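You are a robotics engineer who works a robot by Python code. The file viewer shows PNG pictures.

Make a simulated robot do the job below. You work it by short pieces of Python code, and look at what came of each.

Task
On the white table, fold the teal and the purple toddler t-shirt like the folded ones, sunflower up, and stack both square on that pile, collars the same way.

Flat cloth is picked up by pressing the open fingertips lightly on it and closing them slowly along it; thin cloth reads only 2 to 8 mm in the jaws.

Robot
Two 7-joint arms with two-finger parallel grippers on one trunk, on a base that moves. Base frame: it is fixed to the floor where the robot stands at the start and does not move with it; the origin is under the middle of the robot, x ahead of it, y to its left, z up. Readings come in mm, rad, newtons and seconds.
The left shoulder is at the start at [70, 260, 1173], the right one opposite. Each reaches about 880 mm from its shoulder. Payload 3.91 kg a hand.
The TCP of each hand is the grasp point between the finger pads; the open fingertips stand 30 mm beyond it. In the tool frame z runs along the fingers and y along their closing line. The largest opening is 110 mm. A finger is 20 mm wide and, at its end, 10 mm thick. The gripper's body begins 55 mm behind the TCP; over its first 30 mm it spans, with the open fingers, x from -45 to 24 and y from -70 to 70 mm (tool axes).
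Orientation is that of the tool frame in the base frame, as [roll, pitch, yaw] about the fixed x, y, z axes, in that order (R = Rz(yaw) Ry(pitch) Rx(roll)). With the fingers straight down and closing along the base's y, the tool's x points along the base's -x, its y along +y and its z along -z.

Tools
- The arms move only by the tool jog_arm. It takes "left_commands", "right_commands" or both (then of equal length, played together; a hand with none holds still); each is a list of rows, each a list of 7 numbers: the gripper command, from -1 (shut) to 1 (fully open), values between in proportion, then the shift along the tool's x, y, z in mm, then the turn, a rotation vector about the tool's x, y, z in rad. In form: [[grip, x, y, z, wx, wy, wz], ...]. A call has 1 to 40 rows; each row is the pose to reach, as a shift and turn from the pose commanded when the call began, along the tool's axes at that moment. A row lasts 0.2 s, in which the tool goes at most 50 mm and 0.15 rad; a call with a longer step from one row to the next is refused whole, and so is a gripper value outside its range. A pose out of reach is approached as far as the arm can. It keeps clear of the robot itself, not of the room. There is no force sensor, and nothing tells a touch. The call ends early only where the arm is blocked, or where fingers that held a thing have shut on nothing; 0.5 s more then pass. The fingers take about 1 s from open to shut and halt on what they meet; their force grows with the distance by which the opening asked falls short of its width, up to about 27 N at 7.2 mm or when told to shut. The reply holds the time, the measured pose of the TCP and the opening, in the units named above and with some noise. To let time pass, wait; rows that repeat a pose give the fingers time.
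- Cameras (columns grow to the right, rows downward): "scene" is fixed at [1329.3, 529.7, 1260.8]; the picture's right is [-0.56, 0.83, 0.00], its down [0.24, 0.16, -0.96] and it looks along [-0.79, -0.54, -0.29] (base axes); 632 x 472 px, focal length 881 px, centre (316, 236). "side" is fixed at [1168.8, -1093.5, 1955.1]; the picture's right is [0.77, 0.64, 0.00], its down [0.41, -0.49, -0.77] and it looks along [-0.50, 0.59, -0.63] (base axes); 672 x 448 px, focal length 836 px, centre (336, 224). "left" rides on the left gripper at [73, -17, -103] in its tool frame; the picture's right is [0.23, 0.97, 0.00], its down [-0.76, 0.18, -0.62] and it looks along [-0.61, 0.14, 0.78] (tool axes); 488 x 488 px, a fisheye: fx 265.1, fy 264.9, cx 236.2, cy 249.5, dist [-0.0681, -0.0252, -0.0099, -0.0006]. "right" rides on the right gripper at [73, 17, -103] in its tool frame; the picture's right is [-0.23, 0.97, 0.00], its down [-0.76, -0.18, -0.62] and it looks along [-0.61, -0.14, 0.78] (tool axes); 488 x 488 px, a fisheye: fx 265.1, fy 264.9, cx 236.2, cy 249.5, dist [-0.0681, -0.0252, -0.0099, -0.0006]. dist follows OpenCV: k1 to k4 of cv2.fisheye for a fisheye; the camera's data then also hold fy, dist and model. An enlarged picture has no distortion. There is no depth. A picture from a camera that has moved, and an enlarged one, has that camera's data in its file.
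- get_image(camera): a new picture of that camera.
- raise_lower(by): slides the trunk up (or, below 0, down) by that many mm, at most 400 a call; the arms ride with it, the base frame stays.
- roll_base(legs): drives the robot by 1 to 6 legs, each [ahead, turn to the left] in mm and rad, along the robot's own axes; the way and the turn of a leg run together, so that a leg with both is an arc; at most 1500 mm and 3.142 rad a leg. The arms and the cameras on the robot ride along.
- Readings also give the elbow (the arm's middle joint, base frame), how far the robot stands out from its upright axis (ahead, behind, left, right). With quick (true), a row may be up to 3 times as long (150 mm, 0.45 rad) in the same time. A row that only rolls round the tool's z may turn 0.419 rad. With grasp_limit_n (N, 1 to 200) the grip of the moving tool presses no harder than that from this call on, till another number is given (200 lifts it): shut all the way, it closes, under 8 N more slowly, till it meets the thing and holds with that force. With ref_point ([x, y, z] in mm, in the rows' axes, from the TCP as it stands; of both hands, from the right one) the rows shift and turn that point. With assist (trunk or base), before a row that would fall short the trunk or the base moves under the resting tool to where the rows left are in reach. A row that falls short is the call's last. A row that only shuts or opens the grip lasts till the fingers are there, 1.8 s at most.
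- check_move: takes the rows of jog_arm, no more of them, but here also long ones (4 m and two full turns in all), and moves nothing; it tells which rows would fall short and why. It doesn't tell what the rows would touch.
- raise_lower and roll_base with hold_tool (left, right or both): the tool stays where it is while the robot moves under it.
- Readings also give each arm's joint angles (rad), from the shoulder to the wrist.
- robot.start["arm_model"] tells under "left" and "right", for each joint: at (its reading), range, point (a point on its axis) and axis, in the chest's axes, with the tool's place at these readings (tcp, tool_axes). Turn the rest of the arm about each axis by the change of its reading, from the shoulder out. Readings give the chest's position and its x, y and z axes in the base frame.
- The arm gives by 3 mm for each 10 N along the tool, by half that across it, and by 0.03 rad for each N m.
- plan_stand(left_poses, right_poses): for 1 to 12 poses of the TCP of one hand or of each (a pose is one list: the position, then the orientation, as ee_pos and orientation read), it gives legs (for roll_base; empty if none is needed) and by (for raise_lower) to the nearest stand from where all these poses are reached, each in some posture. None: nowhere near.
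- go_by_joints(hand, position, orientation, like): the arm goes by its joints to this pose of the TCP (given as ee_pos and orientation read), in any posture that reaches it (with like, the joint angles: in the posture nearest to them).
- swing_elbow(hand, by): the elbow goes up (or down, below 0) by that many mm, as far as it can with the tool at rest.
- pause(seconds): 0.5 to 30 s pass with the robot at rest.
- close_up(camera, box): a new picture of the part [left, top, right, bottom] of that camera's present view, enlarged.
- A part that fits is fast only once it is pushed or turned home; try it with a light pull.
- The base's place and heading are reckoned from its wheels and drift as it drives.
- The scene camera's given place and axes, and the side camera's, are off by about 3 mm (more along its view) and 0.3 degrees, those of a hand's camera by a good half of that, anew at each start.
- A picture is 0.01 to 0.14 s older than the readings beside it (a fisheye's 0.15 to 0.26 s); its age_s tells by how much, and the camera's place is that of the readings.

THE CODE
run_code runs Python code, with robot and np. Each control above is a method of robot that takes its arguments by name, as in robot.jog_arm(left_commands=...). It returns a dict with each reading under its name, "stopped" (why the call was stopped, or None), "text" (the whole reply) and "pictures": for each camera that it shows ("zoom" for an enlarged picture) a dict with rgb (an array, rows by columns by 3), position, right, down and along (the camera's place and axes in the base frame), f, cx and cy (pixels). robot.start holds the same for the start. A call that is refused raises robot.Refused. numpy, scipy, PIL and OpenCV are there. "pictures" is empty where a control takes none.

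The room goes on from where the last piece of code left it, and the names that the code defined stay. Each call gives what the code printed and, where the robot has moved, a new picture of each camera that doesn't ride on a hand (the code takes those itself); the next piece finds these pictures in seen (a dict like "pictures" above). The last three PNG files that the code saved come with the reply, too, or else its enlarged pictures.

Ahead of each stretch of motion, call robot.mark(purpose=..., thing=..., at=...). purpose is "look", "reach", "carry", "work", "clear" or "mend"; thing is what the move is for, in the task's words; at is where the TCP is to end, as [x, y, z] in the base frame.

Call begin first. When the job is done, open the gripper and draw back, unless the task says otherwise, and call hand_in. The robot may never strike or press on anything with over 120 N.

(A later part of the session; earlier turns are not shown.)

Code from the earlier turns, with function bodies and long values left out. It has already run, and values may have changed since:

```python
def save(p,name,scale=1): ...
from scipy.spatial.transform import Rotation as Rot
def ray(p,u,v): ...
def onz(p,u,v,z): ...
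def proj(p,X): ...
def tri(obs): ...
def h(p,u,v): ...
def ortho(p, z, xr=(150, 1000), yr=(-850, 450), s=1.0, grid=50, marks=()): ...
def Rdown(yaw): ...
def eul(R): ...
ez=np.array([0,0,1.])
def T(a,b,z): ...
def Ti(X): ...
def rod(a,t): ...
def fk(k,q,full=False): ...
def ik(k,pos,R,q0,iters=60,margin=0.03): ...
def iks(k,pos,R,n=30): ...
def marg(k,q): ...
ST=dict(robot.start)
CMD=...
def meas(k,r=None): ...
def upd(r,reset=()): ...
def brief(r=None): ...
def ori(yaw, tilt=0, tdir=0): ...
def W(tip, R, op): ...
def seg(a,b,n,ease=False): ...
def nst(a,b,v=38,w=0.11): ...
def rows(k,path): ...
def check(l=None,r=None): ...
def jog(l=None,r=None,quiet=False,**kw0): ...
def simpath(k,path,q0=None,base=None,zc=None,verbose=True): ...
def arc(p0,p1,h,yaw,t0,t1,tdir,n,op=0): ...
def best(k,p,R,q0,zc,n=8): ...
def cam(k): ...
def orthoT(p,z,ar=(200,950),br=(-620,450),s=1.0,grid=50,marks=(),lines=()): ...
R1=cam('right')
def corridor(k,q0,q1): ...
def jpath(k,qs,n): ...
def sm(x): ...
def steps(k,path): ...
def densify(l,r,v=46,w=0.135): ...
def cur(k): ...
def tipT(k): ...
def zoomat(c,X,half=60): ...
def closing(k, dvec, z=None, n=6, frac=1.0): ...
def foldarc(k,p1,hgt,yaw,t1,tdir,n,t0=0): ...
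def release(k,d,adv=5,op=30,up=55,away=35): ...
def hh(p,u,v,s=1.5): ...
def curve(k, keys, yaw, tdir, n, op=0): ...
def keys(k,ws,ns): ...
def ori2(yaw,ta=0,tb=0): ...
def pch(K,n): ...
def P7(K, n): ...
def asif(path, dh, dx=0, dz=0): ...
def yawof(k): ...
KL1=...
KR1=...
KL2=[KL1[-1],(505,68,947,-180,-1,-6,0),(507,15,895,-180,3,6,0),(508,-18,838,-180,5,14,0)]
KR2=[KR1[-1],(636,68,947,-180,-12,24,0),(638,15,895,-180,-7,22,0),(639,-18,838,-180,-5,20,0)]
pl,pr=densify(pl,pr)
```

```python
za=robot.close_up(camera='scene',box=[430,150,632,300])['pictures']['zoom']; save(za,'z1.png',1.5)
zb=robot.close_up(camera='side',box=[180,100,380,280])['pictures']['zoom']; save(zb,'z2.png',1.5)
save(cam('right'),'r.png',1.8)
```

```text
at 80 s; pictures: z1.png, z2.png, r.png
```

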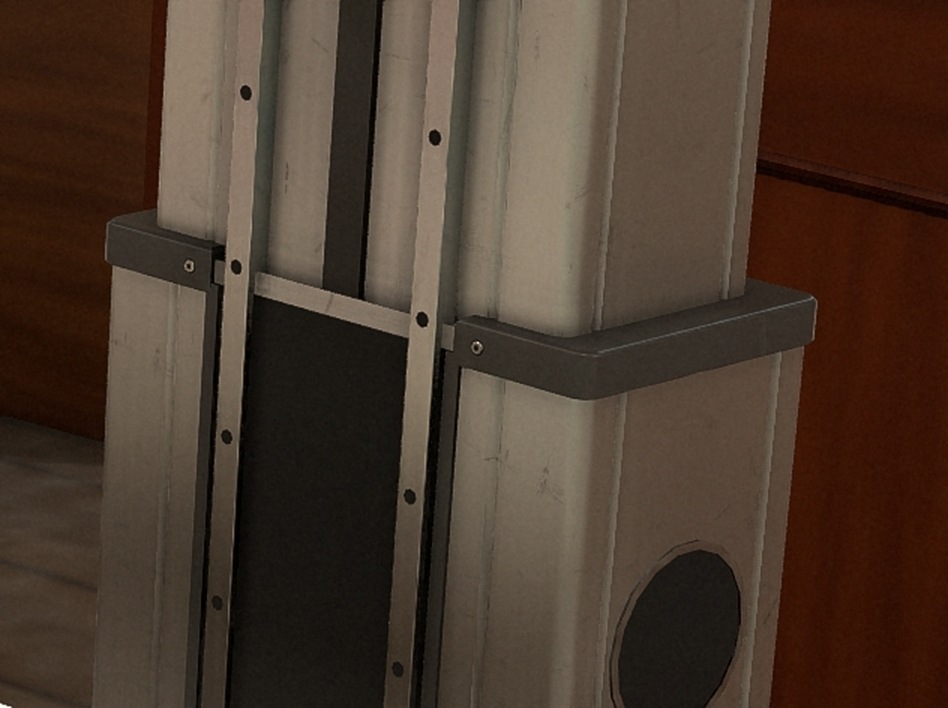

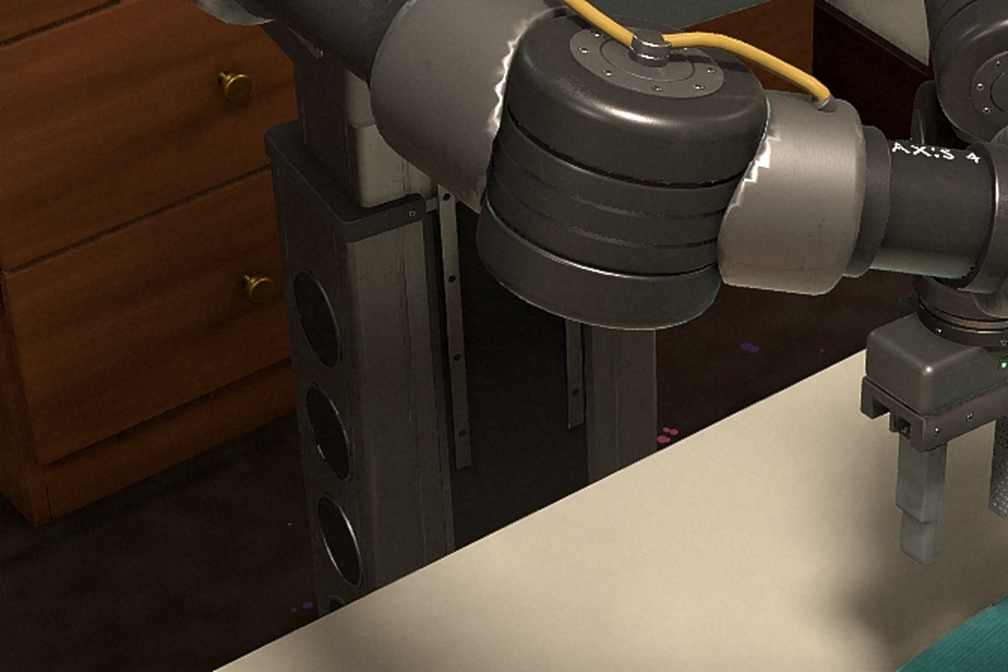

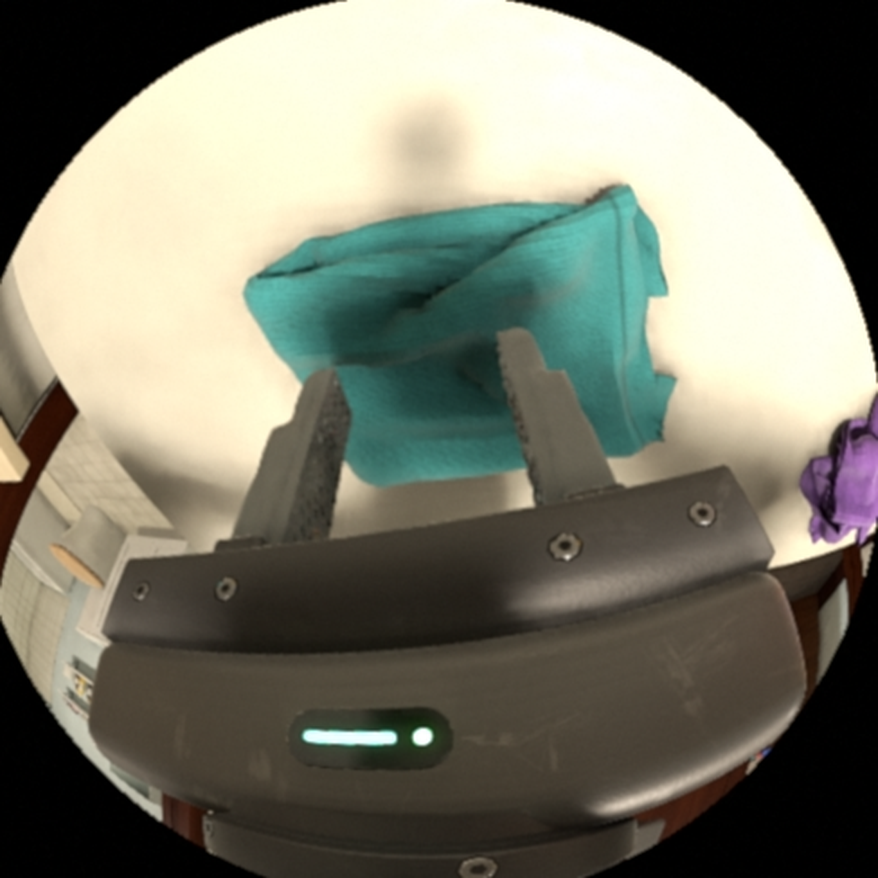

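```python
def torob(X):
    o=np.array(ST['chest position'])*[1,1,0]; return Rot.from_euler('z',-ST['robot x, y, heading'][2]).apply(X-o)
X,e=tri([hh(za,107,224),hh(zb,346,224)]); print(torob(X),e)
for u,v in ((597,354),(817,298)): print(torob(onz(za,u/1.5,v/1.5,X[2])))
X2,e=tri([hh(za,236,267),hh(zb,447,196)]); print('rail',torob(X2),e)
R6=cam('right'); zs=robot.close_up(camera='scene',box=[130,270,400,460])['pictures']['zoom']
print('far fold corner',Ti(tri([hh(zs,441,456,1.7),(R6,258/1.8,280/1.8)])[0]))
# pile frame
PH=8.2; pu=np.array([np.cos(np.radians(PH)),np.sin(np.radians(PH)),0]); pv=np.array([-pu[1],pu[0],0]); P0=np.array([662,-346.,0])
def PW(u,v,z,yaw,tilt,lean,op):
    # on the pile's axes: u along it from its fold edge, v to its left; tilt: fingers toward the collar; lean: fingers toward the left
    d=np.radians(PH); t=P0+u*pu+v*pv+[0,0,z]
    R=ori(PH+yaw,tilt,PH); 
    R=Rot.from_rotvec(R@np.array([0,1.,0])*np.radians(lean)*np.sign(np.cross(R[:,1],R[:,2])@T(*pv))).as_matrix()@R
    return W(t,R,op)
def layL(): return [PW(u,64,z,90,t,-6,0) for u,z,t in ((200,1080,55),(170,1030,55),(110,960,52),(60,900,50),(25,860,48))]
def layR(): return [PW(u,-64,z,90,t,6,0) for u,z,t in ((200,1080,55),(170,1030,55),(110,960,52),(60,900,50),(25,860,48))]
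print(Ti(layL()[-1][1][:,2]),Ti(layR()[-1][1][:,2]))
for hd in (-0.7,-0.8,-0.9):
  for dx in (30,70):
    b=[139+dx*np.cos(hd),dx*np.sin(hd),hd]
    ol=simpath('left',layL()[:1]*3+layL(),[1.6,0.1,-2.1,1.5,-1.1,0,-1],b,None,False)[3:]; orr=simpath('right',layR()[:1]*3+layR(),[1.6,0.3,-2.1,1.5,-1.1,0,1],b,None,False)[3:]
    print(hd,dx,'L',[(round(o[1]),round(o[3],2)) for o in ol],'R',[(round(o[1]),round(o[3],2)) for o in orr],ol[-1][0],orr[-1][0])
```

```text
[ -67.13 -106.7   906.42] [0.3, 0.3]
[-72.81 102.56 906.42]
[-184.71  101.89  906.42]
rail [-64.   -42.12 905.14] [0.2, 0.2]
far fold corner [655.85 115.32 842.89]
[ 0.75  0.   -0.67] [ 0.72  0.21 -0.67]
-0.7 30 L [(0, np.float64(0.16)), (0, np.float64(0.12)), (0, np.float64(0.04)), (6, np.float64(0.03)), (11, np.float64(0.03))] R [(0, np.float64(0.63)), (0, np.float64(0.68)), (0, np.float64(0.65)), (0, np.float64(0.61)), (0, np.float64(0.6))] [ 1.29 -0.37 -2.02  0.97 -1.44 -0.81 -1.05] [ 1.31  0.55 -1.97  1.46 -0.16 -0.21  0.06]
-0.7 70 L [(0, np.float64(0.11)), (0, np.float64(0.08)), (3, np.float64(0.03)), (15, np.float64(0.03)), (21, np.float64(0.03))] R [(0, np.float64(0.7)), (0, np.float64(0.68)), (0, np.float64(0.63)), (0, np.float64(0.6)), (0, np.float64(0.57))] [ 1.4  -0.37 -2.18  1.23 -1.44 -0.65 -0.78] [ 1.3   0.61 -1.99  1.63 -0.13 -0.32  0.05]
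-0.8 30 L [(0, np.float64(0.14)), (0, np.float64(0.11)), (0, np.float64(0.07)), (0, np.float64(0.05)), (2, np.float64(0.03))] R [(0, np.float64(0.43)), (0, np.float64(0.53)), (0, np.float64(0.67)), (0, np.float64(0.63)), (0, np.float64(0.61))] [ 1.43 -0.37 -2.3   1.17 -1.44 -0.53 -0.71] [ 1.31  0.4  -1.95  1.34 -0.2  -0.14  0.05]
-0.8 70 L [(0, np.float64(0.11)), (0, np.float64(0.09)), (0, np.float64(0.05)), (5, np.float64(0.03)), (12, np.float64(0.03))] R [(0, np.float64(0.54)), (0, np.float64(0.62)), (0, np.float64(0.65)), (0, np.float64(0.61)), (0, np.float64(0.59))] [ 1.49 -0.37 -2.35  1.38 -1.44 -0.49 -0.53] [ 1.31  0.46 -1.98  1.52 -0.17 -0.27  0.06]
-0.9 30 L [(0, np.float64(0.12)), (0, np.float64(0.1)), (0, np.float64(0.07)), (0, np.float64(0.06)), (0, np.float64(0.06))] R [(0, np.float64(0.17)), (0, np.float64(0.33)), (0, np.float64(0.49)), (0, np.float64(0.59)), (0, np.float64(0.63))] [ 1.5  -0.33 -2.43  1.33 -1.41 -0.42 -0.51] [ 1.3   0.25 -1.93  1.2  -0.24 -0.07  0.02]
-0.9 70 L [(0, np.float64(0.12)), (0, np.float64(0.09)), (0, np.float64(0.07)), (0, np.float64(0.05)), (1, np.float64(0.03))] R [(0, np.float64(0.34)), (0, np.float64(0.44)), (0, np.float64(0.57)), (0, np.float64(0.63)), (0, np.float64(0.6))] [ 1.53 -0.37 -2.47  1.5  -1.44 -0.39 -0.31] [ 1.31  0.3  -1.96  1.39 -0.21 -0.2   0.05]
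at 80 s; pictures: 168_zoom.png
```

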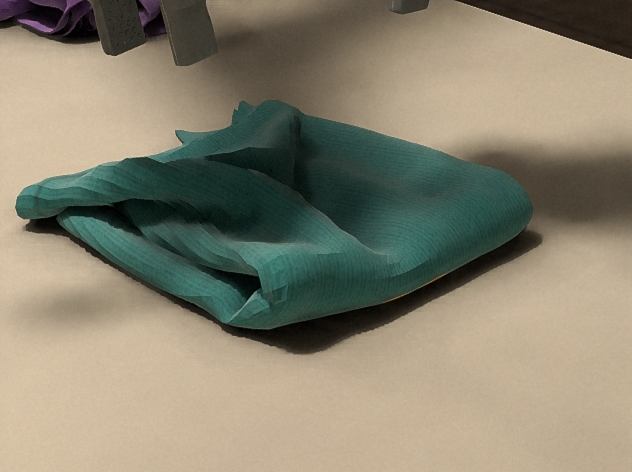

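```python
def layL(): return [PW(u,68,z,90,t,-9,0) for u,z,t in ((215,1075,58),(185,1030,56),(130,960,52),(80,900,48),(40,860,45))]
def layR(): return [PW(u,-68,z,90,t,3,0) for u,z,t in ((215,1075,58),(185,1030,56),(130,960,52),(80,900,48),(40,860,45))]
for hd in (-0.76,-0.82,-0.88):
    b=[139,0,hd]
    ol=simpath('left',layL()[:1]*3+layL(),[1.6,0.1,-2.1,1.5,-1.1,0,-1],b,None,False)[3:]; orr=simpath('right',layR()[:1]*3+layR(),[1.6,0.3,-2.1,1.5,-1.1,0,1],b,None,False)[3:]
    print(hd,'L',[(round(o[1]),round(float(o[3]),2)) for o in ol],'R',[(round(o[1]),round(float(o[3]),2)) for o in orr])
Rl=ori2(-180,4,-8); Rr=ori2(-180,-4,-8)
gl=W((502,129,875),Rl,54); gr=W((638,134,875),Rr,54)
robot.mark(purpose='reach',thing='teal t-shirt',at=[float(x) for x in W((638,134,806),Rr,54)[0]])
r=robot.roll_base(legs=[[0,0.32]]); upd(r,('left','right')); brief()
pl,pr=densify(seg(cur('left'),gl,6,True),seg(cur('right'),gr,6,True))
if 'every row' in check(pl,pr):
    jog(pl,pr)
    orthoT(cam('left'),815,(440,720),(-120,220),2.5,grid=25).save('o1.png'); orthoT(cam('right'),815,(440,720),(-120,220),2.5,grid=25).save('o2.png')
```

```text
-0.76 L [(0, 0.23), (0, 0.19), (0, 0.16), (0, 0.15), (0, 0.11)] R [(0, 0.36), (0, 0.47), (0, 0.6), (0, 0.63), (0, 0.61)]
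-0.82 L [(0, 0.2), (0, 0.17), (0, 0.13), (0, 0.13), (0, 0.14)] R [(1, 0.14), (0, 0.18), (0, 0.19), (0, 0.19), (0, 0.21)]
-0.88 L [(0, 0.17), (0, 0.14), (0, 0.12), (0, 0.12), (0, 0.13)] R [(20, 0.13), (0, 0.1), (0, 0.21), (0, 0.22), (0, 0.23)]
t=81.9 stopped=None
 left tip(T)=[488.3 136.8 915.4] err=[0. 0. 0.] open=49.9 q=[ 1.64  0.05 -1.95  2.15 -1.19 -0.22  0.62]
 right tip(T)=[616.9 178.1 914.9] err=[0. 0. 0.] open=50.4 q=[ 1.56 -0.08 -1.85  1.28 -1.17  0.24 -0.31]
 base [140.2, -1.1, -0.015] chest [139.7, -1.7, 1280.3]
every row is in reach
t=84.2 stopped=None
 left tip(T)=[502.6 127.5 875.5] err=[ 0.2 -1.5  0.5] open=52.9 q=[ 1.54  0.11 -1.99  2.05 -1.07 -0.31  0.11]
 right tip(T)=[638.1 132.9 874.9] err=[-0.  -1.1 -0.1] open=53.4 q=[ 1.54 -0.22 -2.03  1.09 -1.3   0.25 -0.05]
 base [140.2, -1.1, -0.015] chest [139.6, -0.6, 1280.2]
at 84 s; pictures: scene, side, o1.png, o2.png
```

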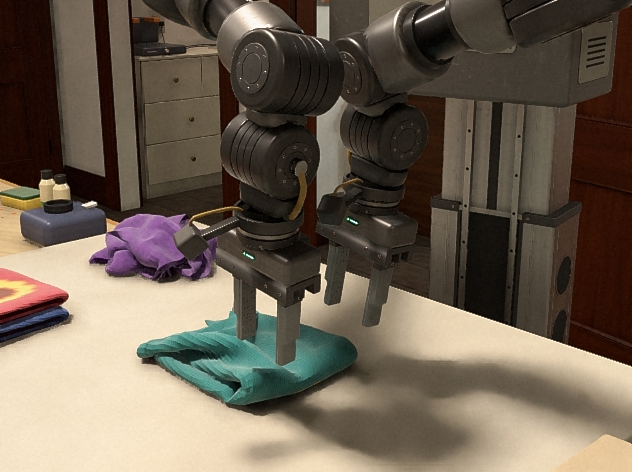

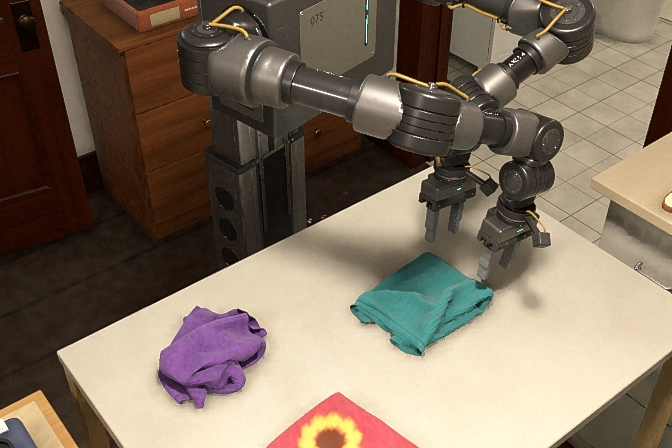

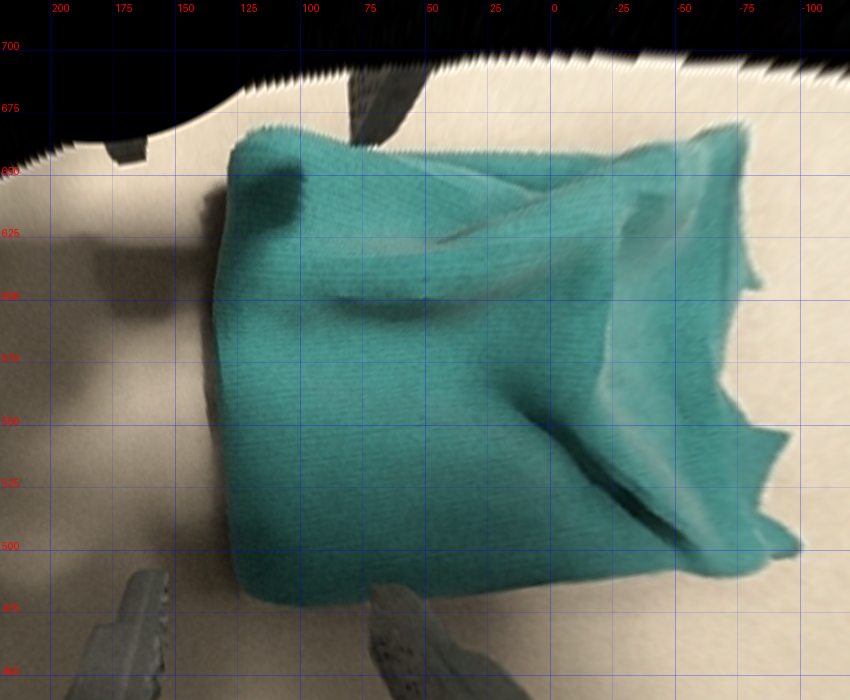

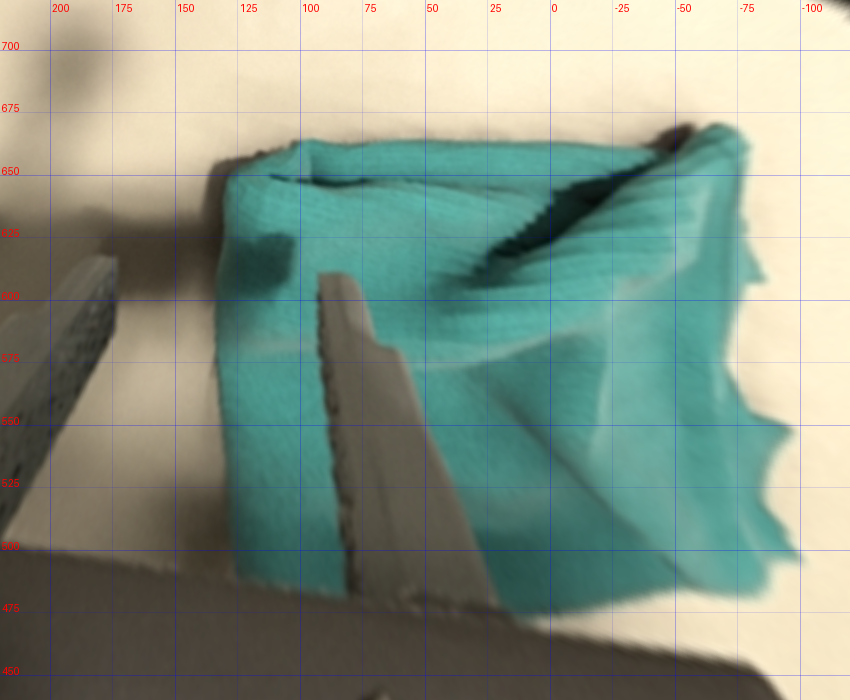

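```python
Rl=ori2(-180,4,-6); Rr=ori2(-180,-4,-6)
pl=keys('left',[W((503,126,830),Rl,54),W((503,126,803),Rl,54),W((503,126,803),Rl,54)],[3,4,1])
pr=keys('right',[W((634,129,830),Rr,54),W((634,129,803),Rr,54),W((634,129,803),Rr,54)],[3,4,1])
if 'every row' in check(pl,pr):
    jog(pl,pr)
    z=robot.close_up(camera='scene',box=[130,270,400,460])['pictures']['zoom']; save(z,'z1.png',1.5)
    def closing2(k,dvec,z,n=6,end=10):
        t0=tipT(k);R=CMD[k][1];op=CMD[k][2];out=[]
        for i in range(1,n+1):
            o=op*(1-i/n); t=t0+np.array([dvec[0],dvec[1],0])*(op-max(o,end))/2; t[2]=z
            out.append(W(t,R,o))
        return out+[out[-1]]
    jog(closing2('left',(0,-1),804),closing2('right',(0,-1),804))
    z=robot.close_up(camera='scene',box=[130,270,400,460])['pictures']['zoom']; save(z,'z2.png',1.5)
```

```text
every row is in reach
t=86.2 stopped=None
 left tip(T)=[503.1 124.  805.7] err=[-0.2 -1.7  2.6] open=52.9 q=[ 1.4   0.07 -2.08  1.88 -1.   -0.39 -0.02]
 right tip(T)=[634.5 127.7 805. ] err=[ 0.1 -1.2  2. ] open=53.4 q=[ 1.41 -0.22 -2.09  1.01 -1.19  0.17 -0.09]
 base [140.2, -1.1, -0.015] chest [138.6, -0.4, 1281.2]
t=87.9 stopped=None
 left tip(T)=[503.6 104.6 807.3] err=[0.6 0.5 3.3] open=6.9 q=[ 1.4   0.01 -2.06  1.85 -1.03 -0.38  0.03]
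 right tip(T)=[633.6 108.5 807.2] err=[-0.2  1.4  3.2] open=7.6 q=[ 1.42 -0.14 -2.07  1.13 -1.18  0.12 -0.07]
 base [140.2, -1.1, -0.015] chest [138.4, 0.5, 1281.1]
at 88 s; pictures: scene, side, z1.png, z2.png
```

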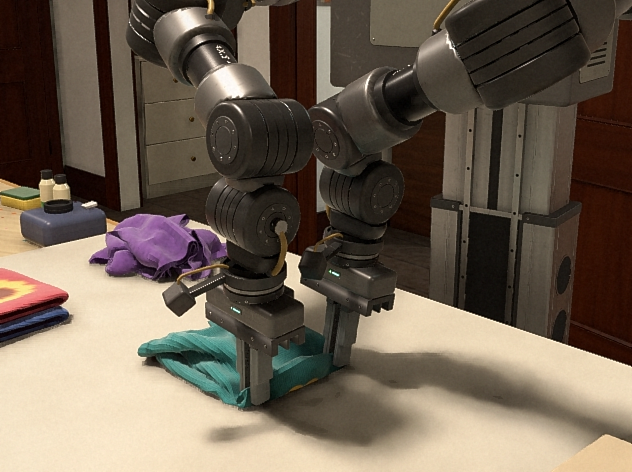

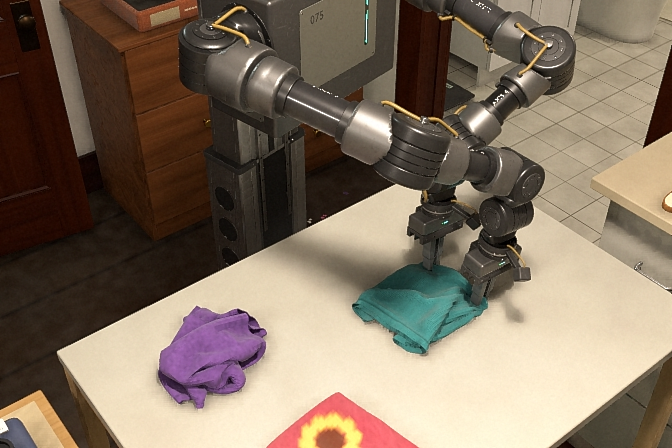

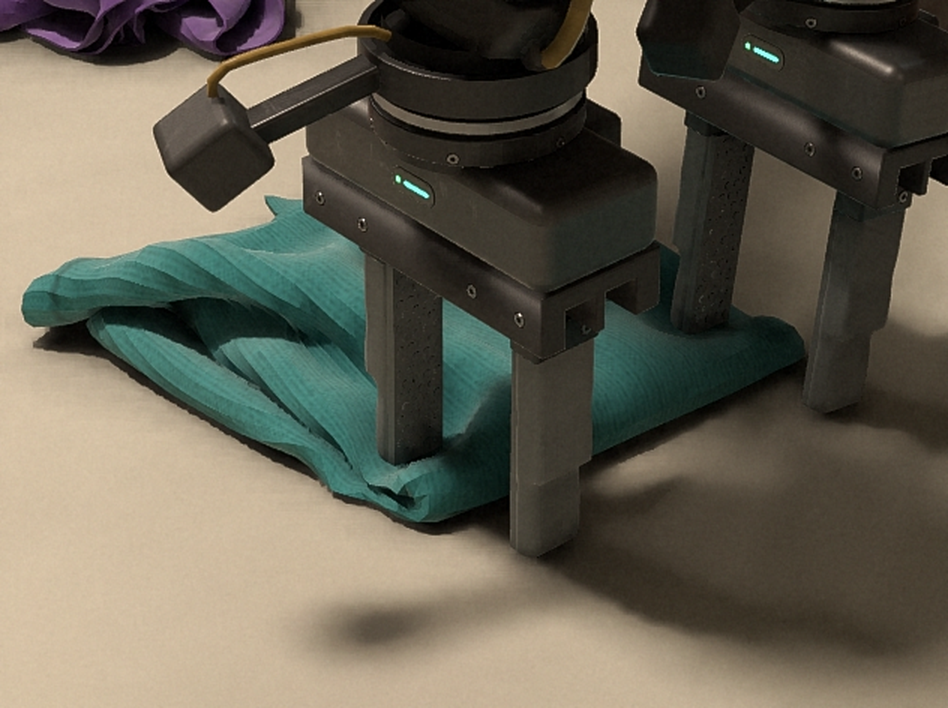

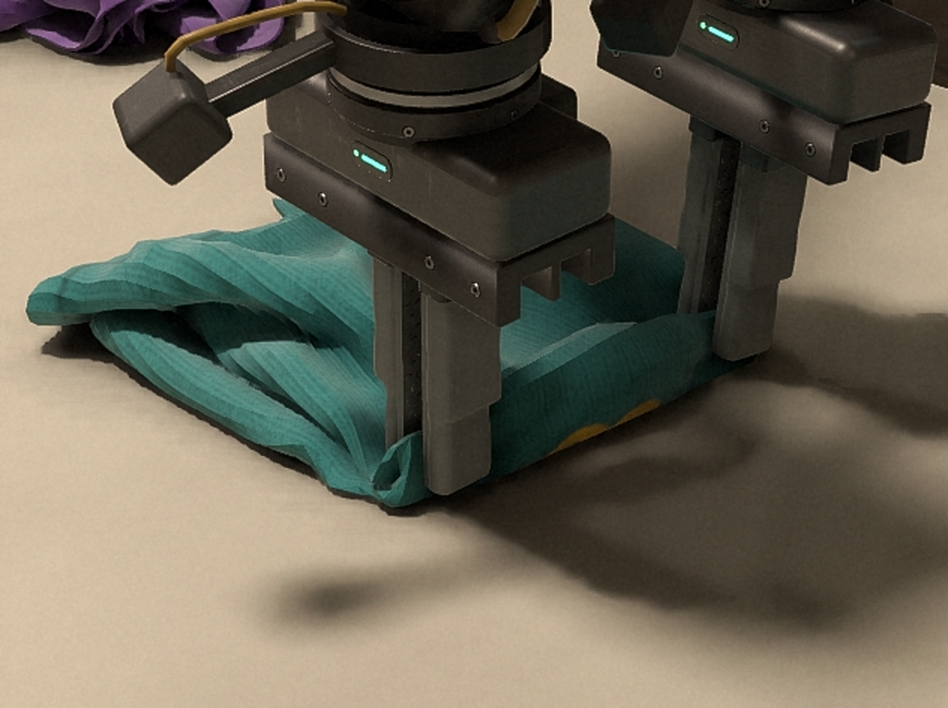

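```python
def pairW(a,b,z,phi,tilt,s,ll,lr,op=0,yl=90,yr=90):
    # middle (a,b,z); phi: heading of the pair's front; tilt: fingers toward the front; ll, lr: fingers lean inward
    f=np.array([np.cos(np.radians(phi)),np.sin(np.radians(phi)),0]); lf=np.array([-f[1],f[0],0]); out=[]
    for sg,ln,y in ((1,ll,yl),(-1,lr,yr)):
        R=ori(phi+y,tilt,phi); ax=np.cross(R[:,2],T(*(-sg*lf))); ax/=np.linalg.norm(ax)
        R=Rot.from_rotvec(ax*np.radians(ln)).as_matrix()@R
        out.append(W(np.array([a,b,z])+sg*s*lf,R,op))
    return out
def pairP(K,n,**kw):
    o=[pairW(*v,**kw) for v in pch(K,n)]; return [x[0] for x in o],[x[1] for x in o]
K=[(568.5,105.5,806,91.3,-6,65.5,4,4),(569,88,880,91,-10,66,4,4),(570,50,950,89,-8,66,5,4),(574,20,1015,80,0,66,7,4),(585,25,1080,58,8,66,8,4)]
pl,pr=pairP(K,16); print(steps('left',pl)[:2],steps('right',pr)[:2])
pl,pr=densify(pl,pr)
if 'every row' in check(pl,pr):
    robot.mark(purpose='carry',thing='teal t-shirt',at=[float(x) for x in layR()[-1][0]])
    jog(pl,pr)
    z=robot.close_up(camera='scene',box=[60,60,400,380])['pictures']['zoom']; save(z,'z1.png',1.7)
```

```text
[[20.86  0.04]
 [18.83  0.02]] [[20.86  0.03]
 [18.85  0.02]]
every row is in reach
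t=91.5 stopped=None
 left tip(T)=[ 528.8   58.5 1080.6] err=[-0.5 -1.3  0.6] open=6.1 q=[ 2.08 -0.17 -1.75  2.   -1.24  0.18 -0.16]
 right tip(T)=[ 641.2  -10.5 1080.3] err=[ 0.1 -0.6  0.3] open=6.9 q=[ 1.94  0.47 -1.79  1.98 -1.23  0.25  0.72]
 base [140.2, -1.1, -0.015] chest [139.4, -0.4, 1280.3]
at 92 s; pictures: scene, side, z1.png
```

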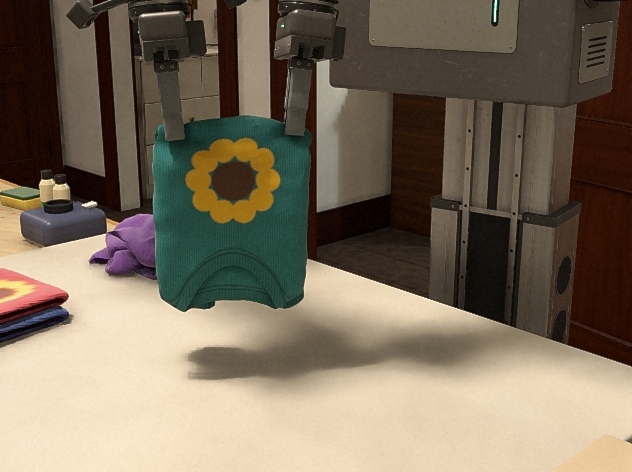

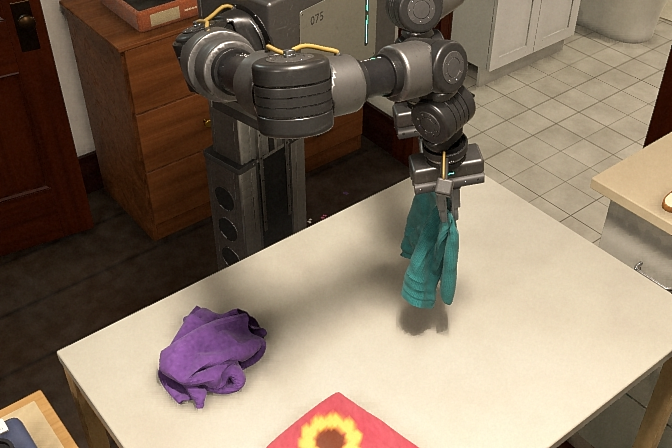

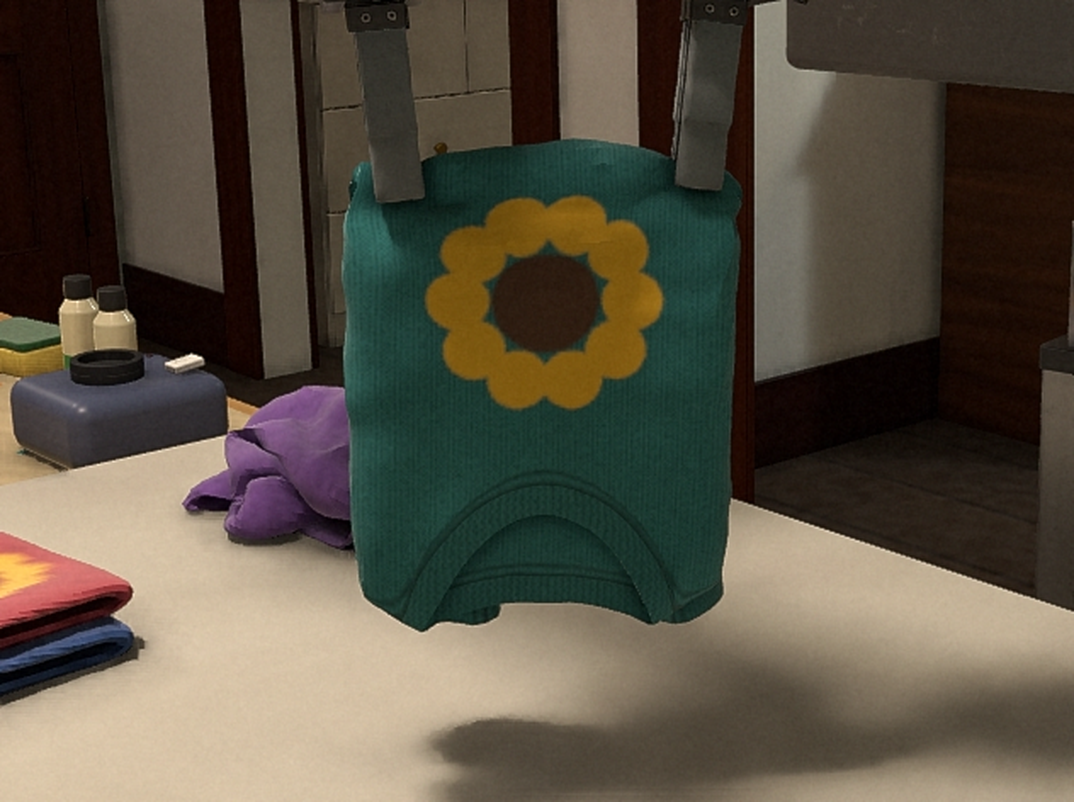

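```python
zb=robot.close_up(camera='side',box=[330,175,540,315])['pictures']['zoom']; save(zb,'z2.png',1.6)
save(cam('left'),'l.png',1.6); save(cam('right'),'r.png',1.6)
za=z
o,d=ray(za,424/1.7,631/1.7); n=T(np.cos(np.radians(58)),np.sin(np.radians(58)),0); c=T(585,25,1080)
for u,v in ((424,631),(655,624),(362,590),(724,595),(495,615),(560,140)):
    o,d=ray(za,u/1.7,v/1.7); X=o+d*((c+12*n-o)@n)/(d@n); print(Ti(X).round(0), round((X-c)@np.cross(ez,n)))
```

```text
[644.   2. 886.] -62
[553.  59. 880.] 45
[667. -12. 908.] -89
[525.  77. 893.] 78
[616.  20. 891.] -30
[ 586.   38. 1110.] 6
at 93 s; pictures: z2.png, l.png, r.png
```

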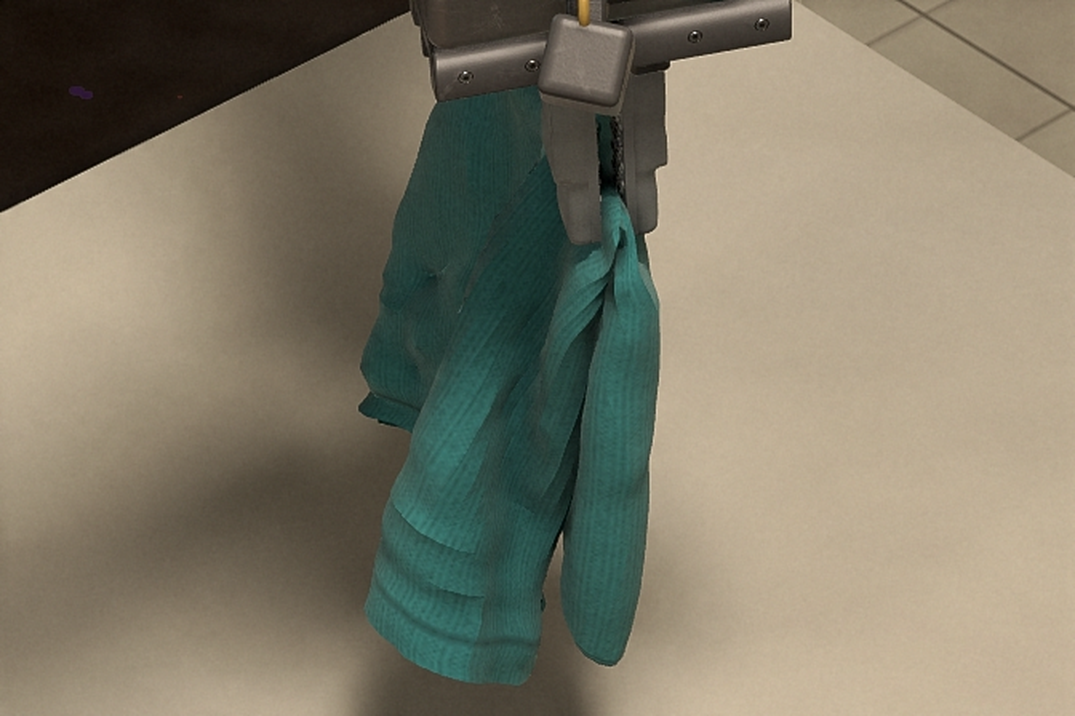

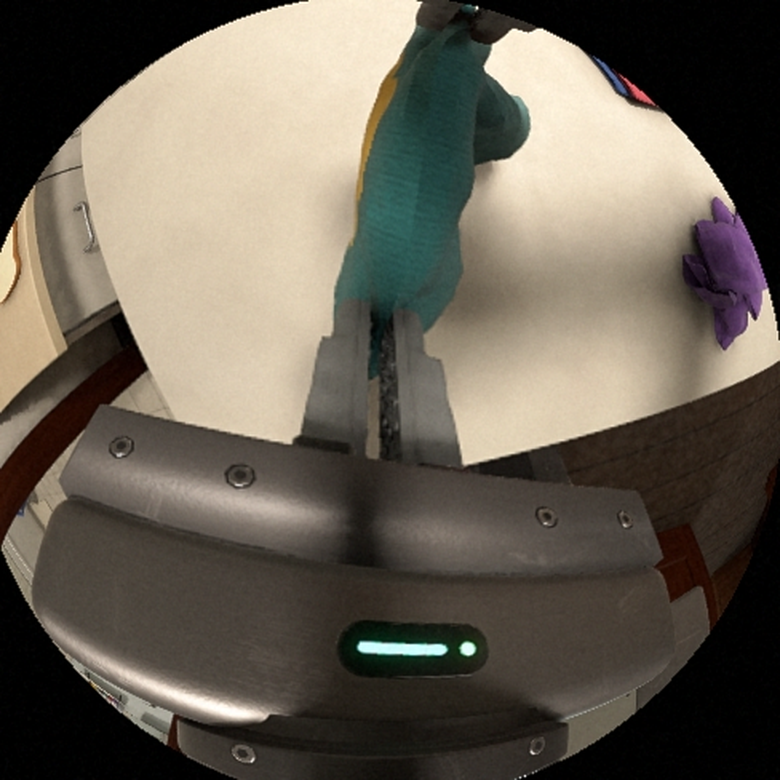

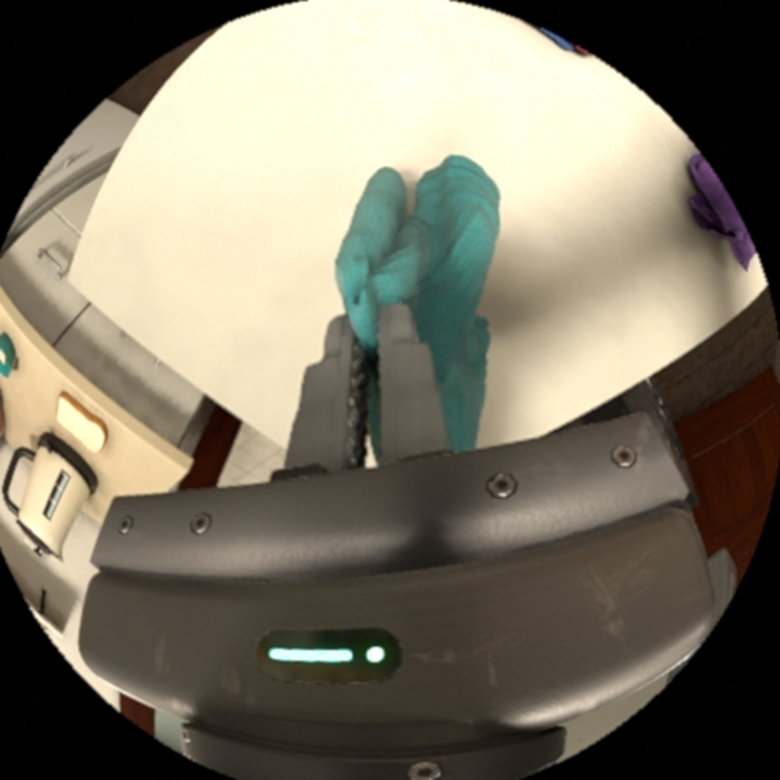

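```python
K=[(585,25,1080,58,8,66,8,4),(650,25,1115,52,35,66,9,3)]
pl,pr=densify(*pairP(K,6))
l2=asif(layL(),-0.75); r2=asif(layR(),-0.75)
if 'every row' in check(pl+l2,pr+r2):
    jog(pl,pr)
    r=robot.roll_base(legs=[[0,-0.75]]); upd(r,('left','right')); brief()
    tl=[PW(222,66,1075,90,55,-9,0)]; tr=[PW(222,-66,1075,90,55,3,0)]
    pl,pr=densify(seg(cur('left'),tl[0],14,True),seg(cur('right'),tr[0],14,True))
    if 'every row' in check(pl+layL()[1:],pr+layR()[1:]):
        jog(pl,pr)
        save(cam('left'),'l.png',1.8); save(cam('right'),'r.png',1.8)
```

```text
left hand would fall short: row 4, 5, 6, 7 (row 4: the arm would meet the robot's body; short by 3.0 mm and 0.017 rad; another posture of the arm reaches the last pose; with assist the robot looks for a place from which the rows are in reach)
at 93 s; pictures: scene, side
```

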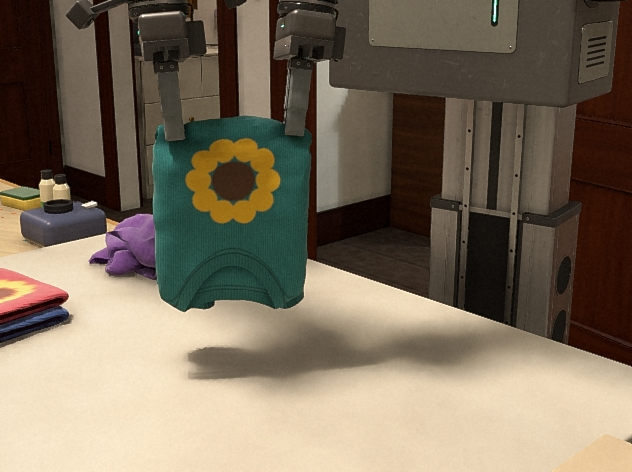

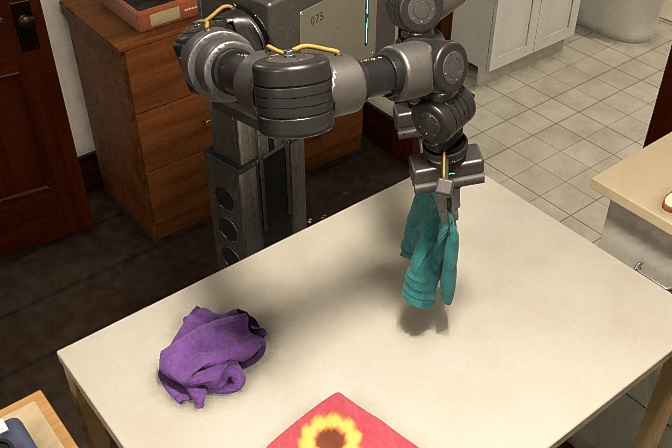

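```python
for tgt in [(720,70,1105,52,35,66,10,2),(700,100,1105,52,30,66,12,2),(760,60,1100,52,42,66,12,2)]:
    K=[(585,25,1080,58,8,66,8,4),tgt]
    pl,pr=densify(*pairP(K,8)); print(tgt,end=' ')
    check(pl+l2,pr+r2)
```

```text
(720, 70, 1105, 52, 35, 66, 10, 2) every row is in reach
(700, 100, 1105, 52, 30, 66, 12, 2) every row is in reach
(760, 60, 1100, 52, 42, 66, 12, 2) left hand would fall short: row 8 (row 8: the arm would meet the robot's body; short by 17.0 mm and 0.07 rad; another posture of the arm reaches the last pose; with assist the robot looks for a place from which the rows are in reach)
at 93 s; pictures: scene, side
```

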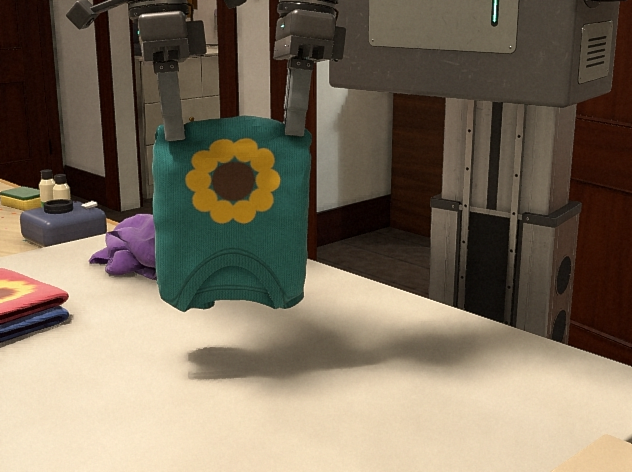

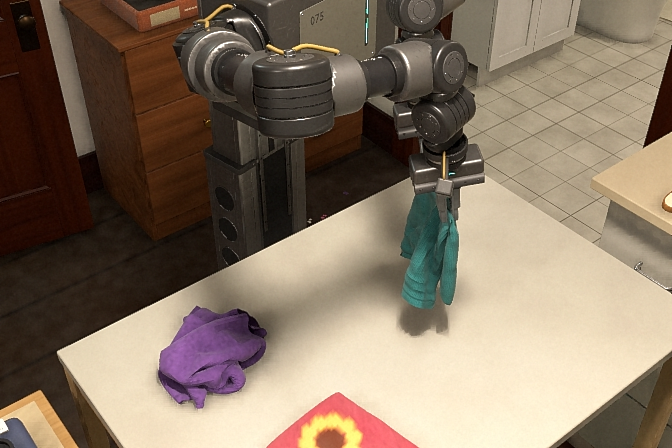

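```python
K=[(585,25,1080,58,8,66,8,4),(720,85,1105,52,35,66,10,2)]
pl,pr=densify(*pairP(K,8))
if 'every row' in check(pl+l2,pr+r2):
    jog(pl,pr)
    r=robot.roll_base(legs=[[0,-0.75]]); upd(r,('left','right')); brief()
    tl=[PW(222,66,1075,90,55,-9,0)]; tr=[PW(222,-66,1075,90,55,3,0)]
    pl,pr=densify(seg(cur('left'),tl[0],12,True),seg(cur('right'),tr[0],12,True))
    if 'every row' in check(pl+layL()[1:],pr+layR()[1:]):
        jog(pl,pr)
        save(cam('left'),'l.png',1.8); save(cam('right'),'r.png',1.8)
```

```text
every row is in reach
t=95.0 stopped=None
 left tip(T)=[ 668.3  124.9 1106. ] err=[ 0.1 -0.7  1. ] open=5.1 q=[ 2.2  -0.31 -2.07  1.72 -1.28  0.06 -0.55]
 right tip(T)=[ 771.9   43.7 1105.3] err=[-0.2 -0.6  0.3] open=6.8 q=[ 1.83  0.55 -1.75  1.78 -0.94 -0.07  0.53]
 base [140.2, -1.1, -0.015] chest [139.3, -0.4, 1280.4]
t=98.8 stopped=None
 left tip(T)=[ 592.7 -262.3 1105.3] err=[0. 0. 0.] open=5.0 q=[ 2.13 -0.28 -2.    1.7  -1.38  0.01 -0.57]
 right tip(T)=[ 613.7 -391.9 1104.9] err=[0. 0. 0.] open=6.6 q=[ 1.83  0.56 -1.74  1.78 -0.94 -0.07  0.53]
 base [140.0, 1.4, -0.762] chest [139.9, -0.7, 1279.8]
every row is in reach
t=102.6 stopped=None
 left tip(T)=[ 872.8 -247.5 1074.5] err=[ 0.7  1.3 -0.5] open=4.8 q=[ 1.82 -0.09 -2.25  1.11 -1.21 -0.43 -1.27]
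 right tip(T)=[ 891.6 -379.4 1075.4] err=[0.5 0.3 0.4] open=6.6 q=[ 1.54 -0.19 -1.96  0.26 -0.39  0.43  0.19]
 base [140.0, 1.4, -0.762] chest [140.0, -0.8, 1279.1]
at 103 s; pictures: scene, side, l.png, r.png
```

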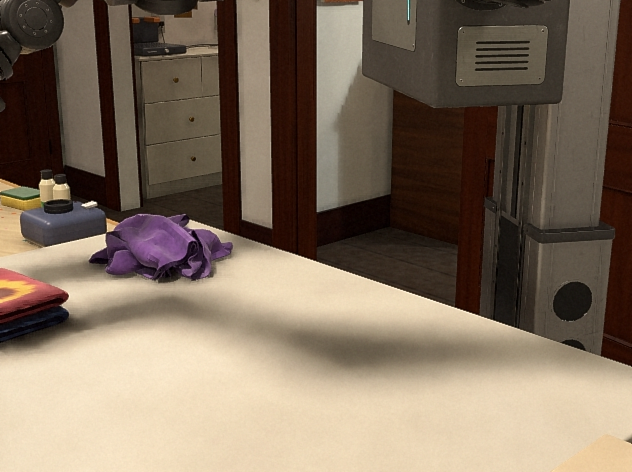

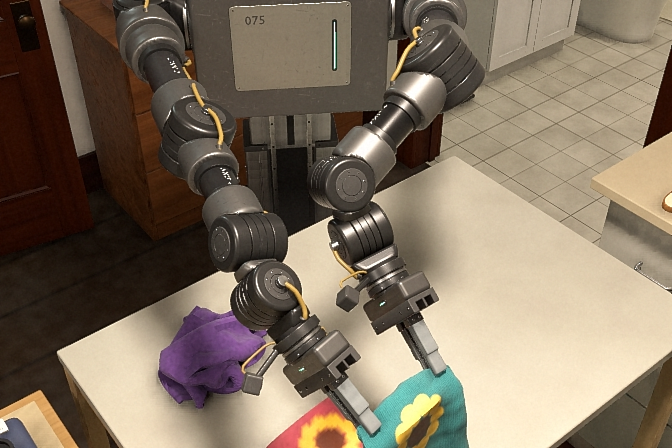

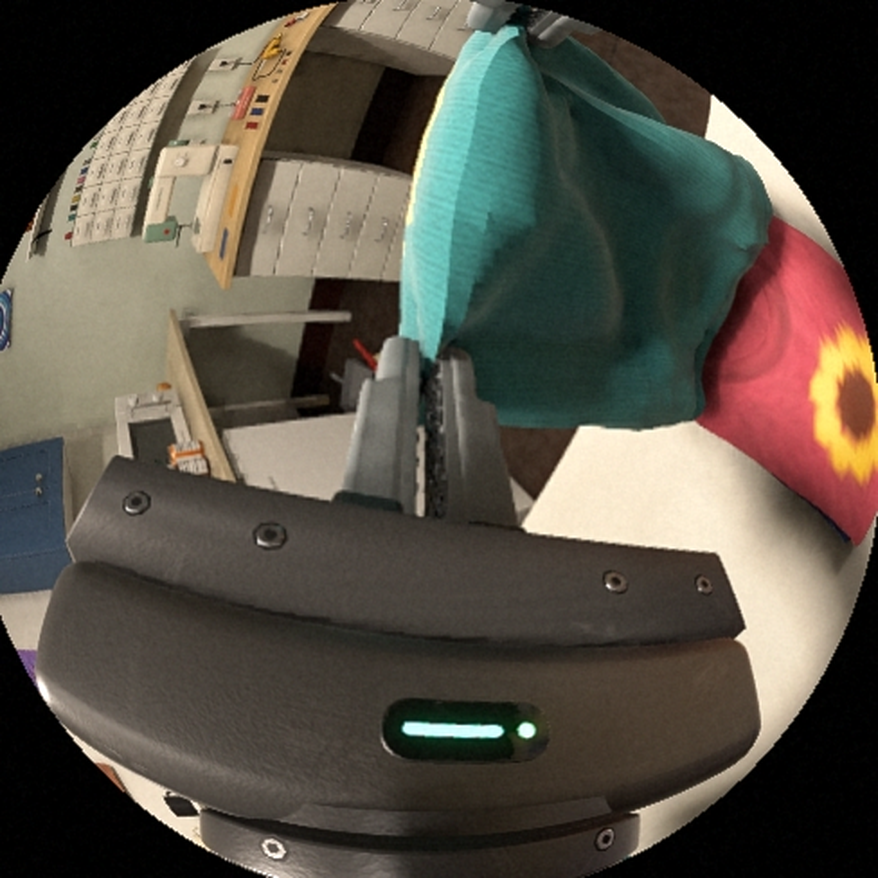

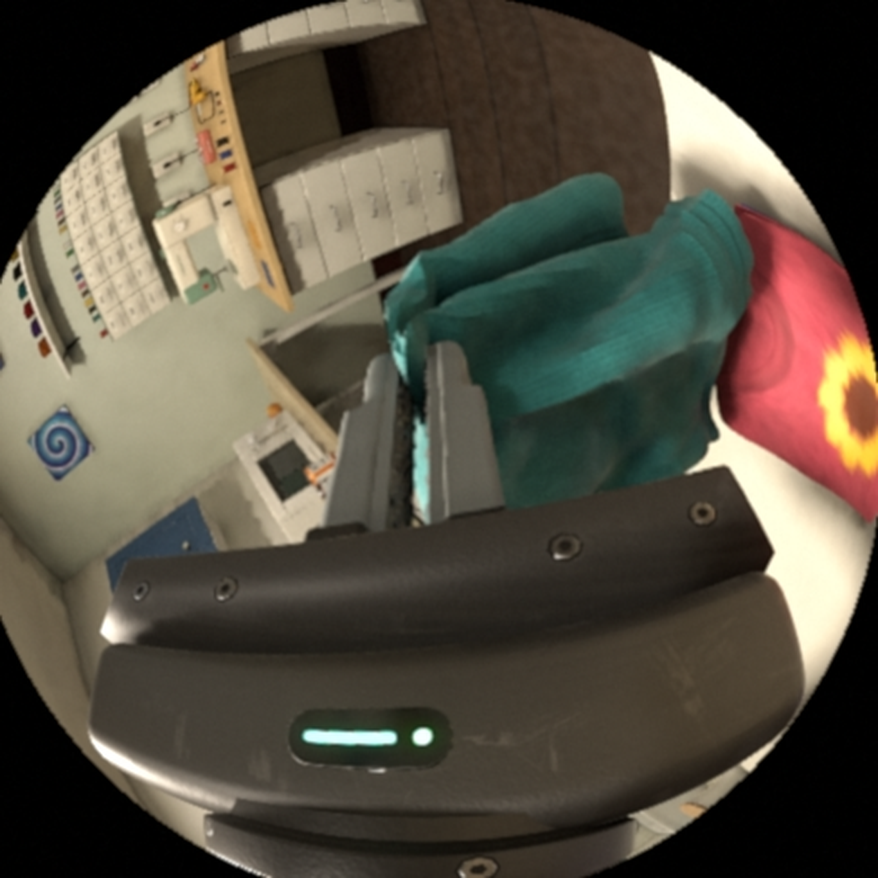

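```python
L7=cam('left');R7=cam('right')
def toP(X):
    t=Ti(X)-P0; return np.array([t@pu,t@pv,t[2]]).round(0)
def g(p,u,v): return (p,u/1.8,v/1.8)
for n,o in {'hem left':[g(L7,703,412),g(R7,718,436)],'hem right':[g(L7,770,208),g(R7,750,262)],'flower':[g(L7,857,402),g(R7,866,408)]}.items():
    X,e=tri(o); print(n,toP(X),e)
print('flower from R1',toP(onz(R1,343/2,341/2,840)),'now',toP(onz(*g(L7,857,402),840)),toP(onz(*g(R7,866,408),840)))
print('left edge',toP(onz(*g(L7,700,425),838)),toP(onz(*g(L7,855,543),838)),toP(onz(*g(R7,722,415),838)),toP(onz(*g(R7,868,517),838)))
print('right edge',toP(onz(*g(L7,775,216),838)),toP(onz(*g(R7,740,207),838)),toP(onz(*g(R7,835,255),838)))
for u,v in ((252,310),(410,272),(448,432),(303,458),(335,466),(420,455)): print(toP(onz(R1,u/2,v/2,838)))
```

```text
hem left [188.  80. 875.] [2.8, 2.8]
hem right [173. -66. 901.] [1.4, 1.4]
flower [ 71.  10. 835.] [2.5, 2.5]
flower from R1 [ 64.   5. 840.] now [ 74.  10. 840.] [ 69.   8. 840.]
left edge [192.  98. 838.] [ 18.  91. 838.] [203.  90. 838.] [ 20.  88. 838.]
right edge [180. -80. 838.] [199. -84. 838.] [114. -86. 838.]
[  5. -83. 838.]
[  7.  88. 838.]
[192.  90. 838.]
[195. -85. 838.]
[214. -50. 838.]
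[216.  53. 838.]
at 104 s; pictures: none, as the robot has not moved
```

```python
def lay(K,n,vc=7,s=66):
    V=pch(K,n)
    return [PW(u,vc+s,z,90,t,-9,o) for u,z,t,o in V],[PW(u,vc-s,z,90,t,3,o) for u,z,t,o in V]
for top in [(256,1062,76,0),(250,1062,74,0),(244,1062,72,0)]:
    K=[(222,1075,55,0),top,(top[0]-8,1028,top[2],0),(195,1010,68,0),(135,972,60,0)]
    pl,pr=lay(K,18); l3,r3=lay([K[-1],(75,918,52,0),(24,862,46,0)],6)
    pl,pr=densify(pl,pr)
    if 'every row' in check(pl+l3,pr+r3):
        jog(pl,pr); save(cam('left'),'l.png',1.8); save(cam('right'),'r.png',1.8); break
```

```text
right hand would fall short: row 3, 4, 5, 6, 7, 8, 9, 10 (row 3: the arm is stretched; short by 4.0 mm and 0.017 rad; another posture of the arm reaches the last pose; with assist the robot looks for a place from which the rows are in reach)
right hand would fall short: row 5, 6, 7, 8, 9 (row 5: the arm is stretched; short by 6.0 mm and 0.0 rad; another posture of the arm reaches the last pose; with assist the robot looks for a place from which the rows are in reach)
every row is in reach
t=108.1 stopped=None
 left tip(T)=[ 784.7 -253.3  972. ] err=[-0.2  1.3 -0. ] open=4.6 q=[ 1.56 -0.2  -2.15  1.15 -1.46 -0.76 -1.  ]
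 right tip(T)=[ 803.6 -384.7  972.2] err=[-0.4  0.5  0.2] open=6.5 q=[ 1.26  0.27 -1.53  1.07 -0.32 -0.13 -0.17]
 base [140.0, 1.4, -0.762] chest [139.3, -0.9, 1279.1]
at 108 s; pictures: scene, side, l.png, r.png
```

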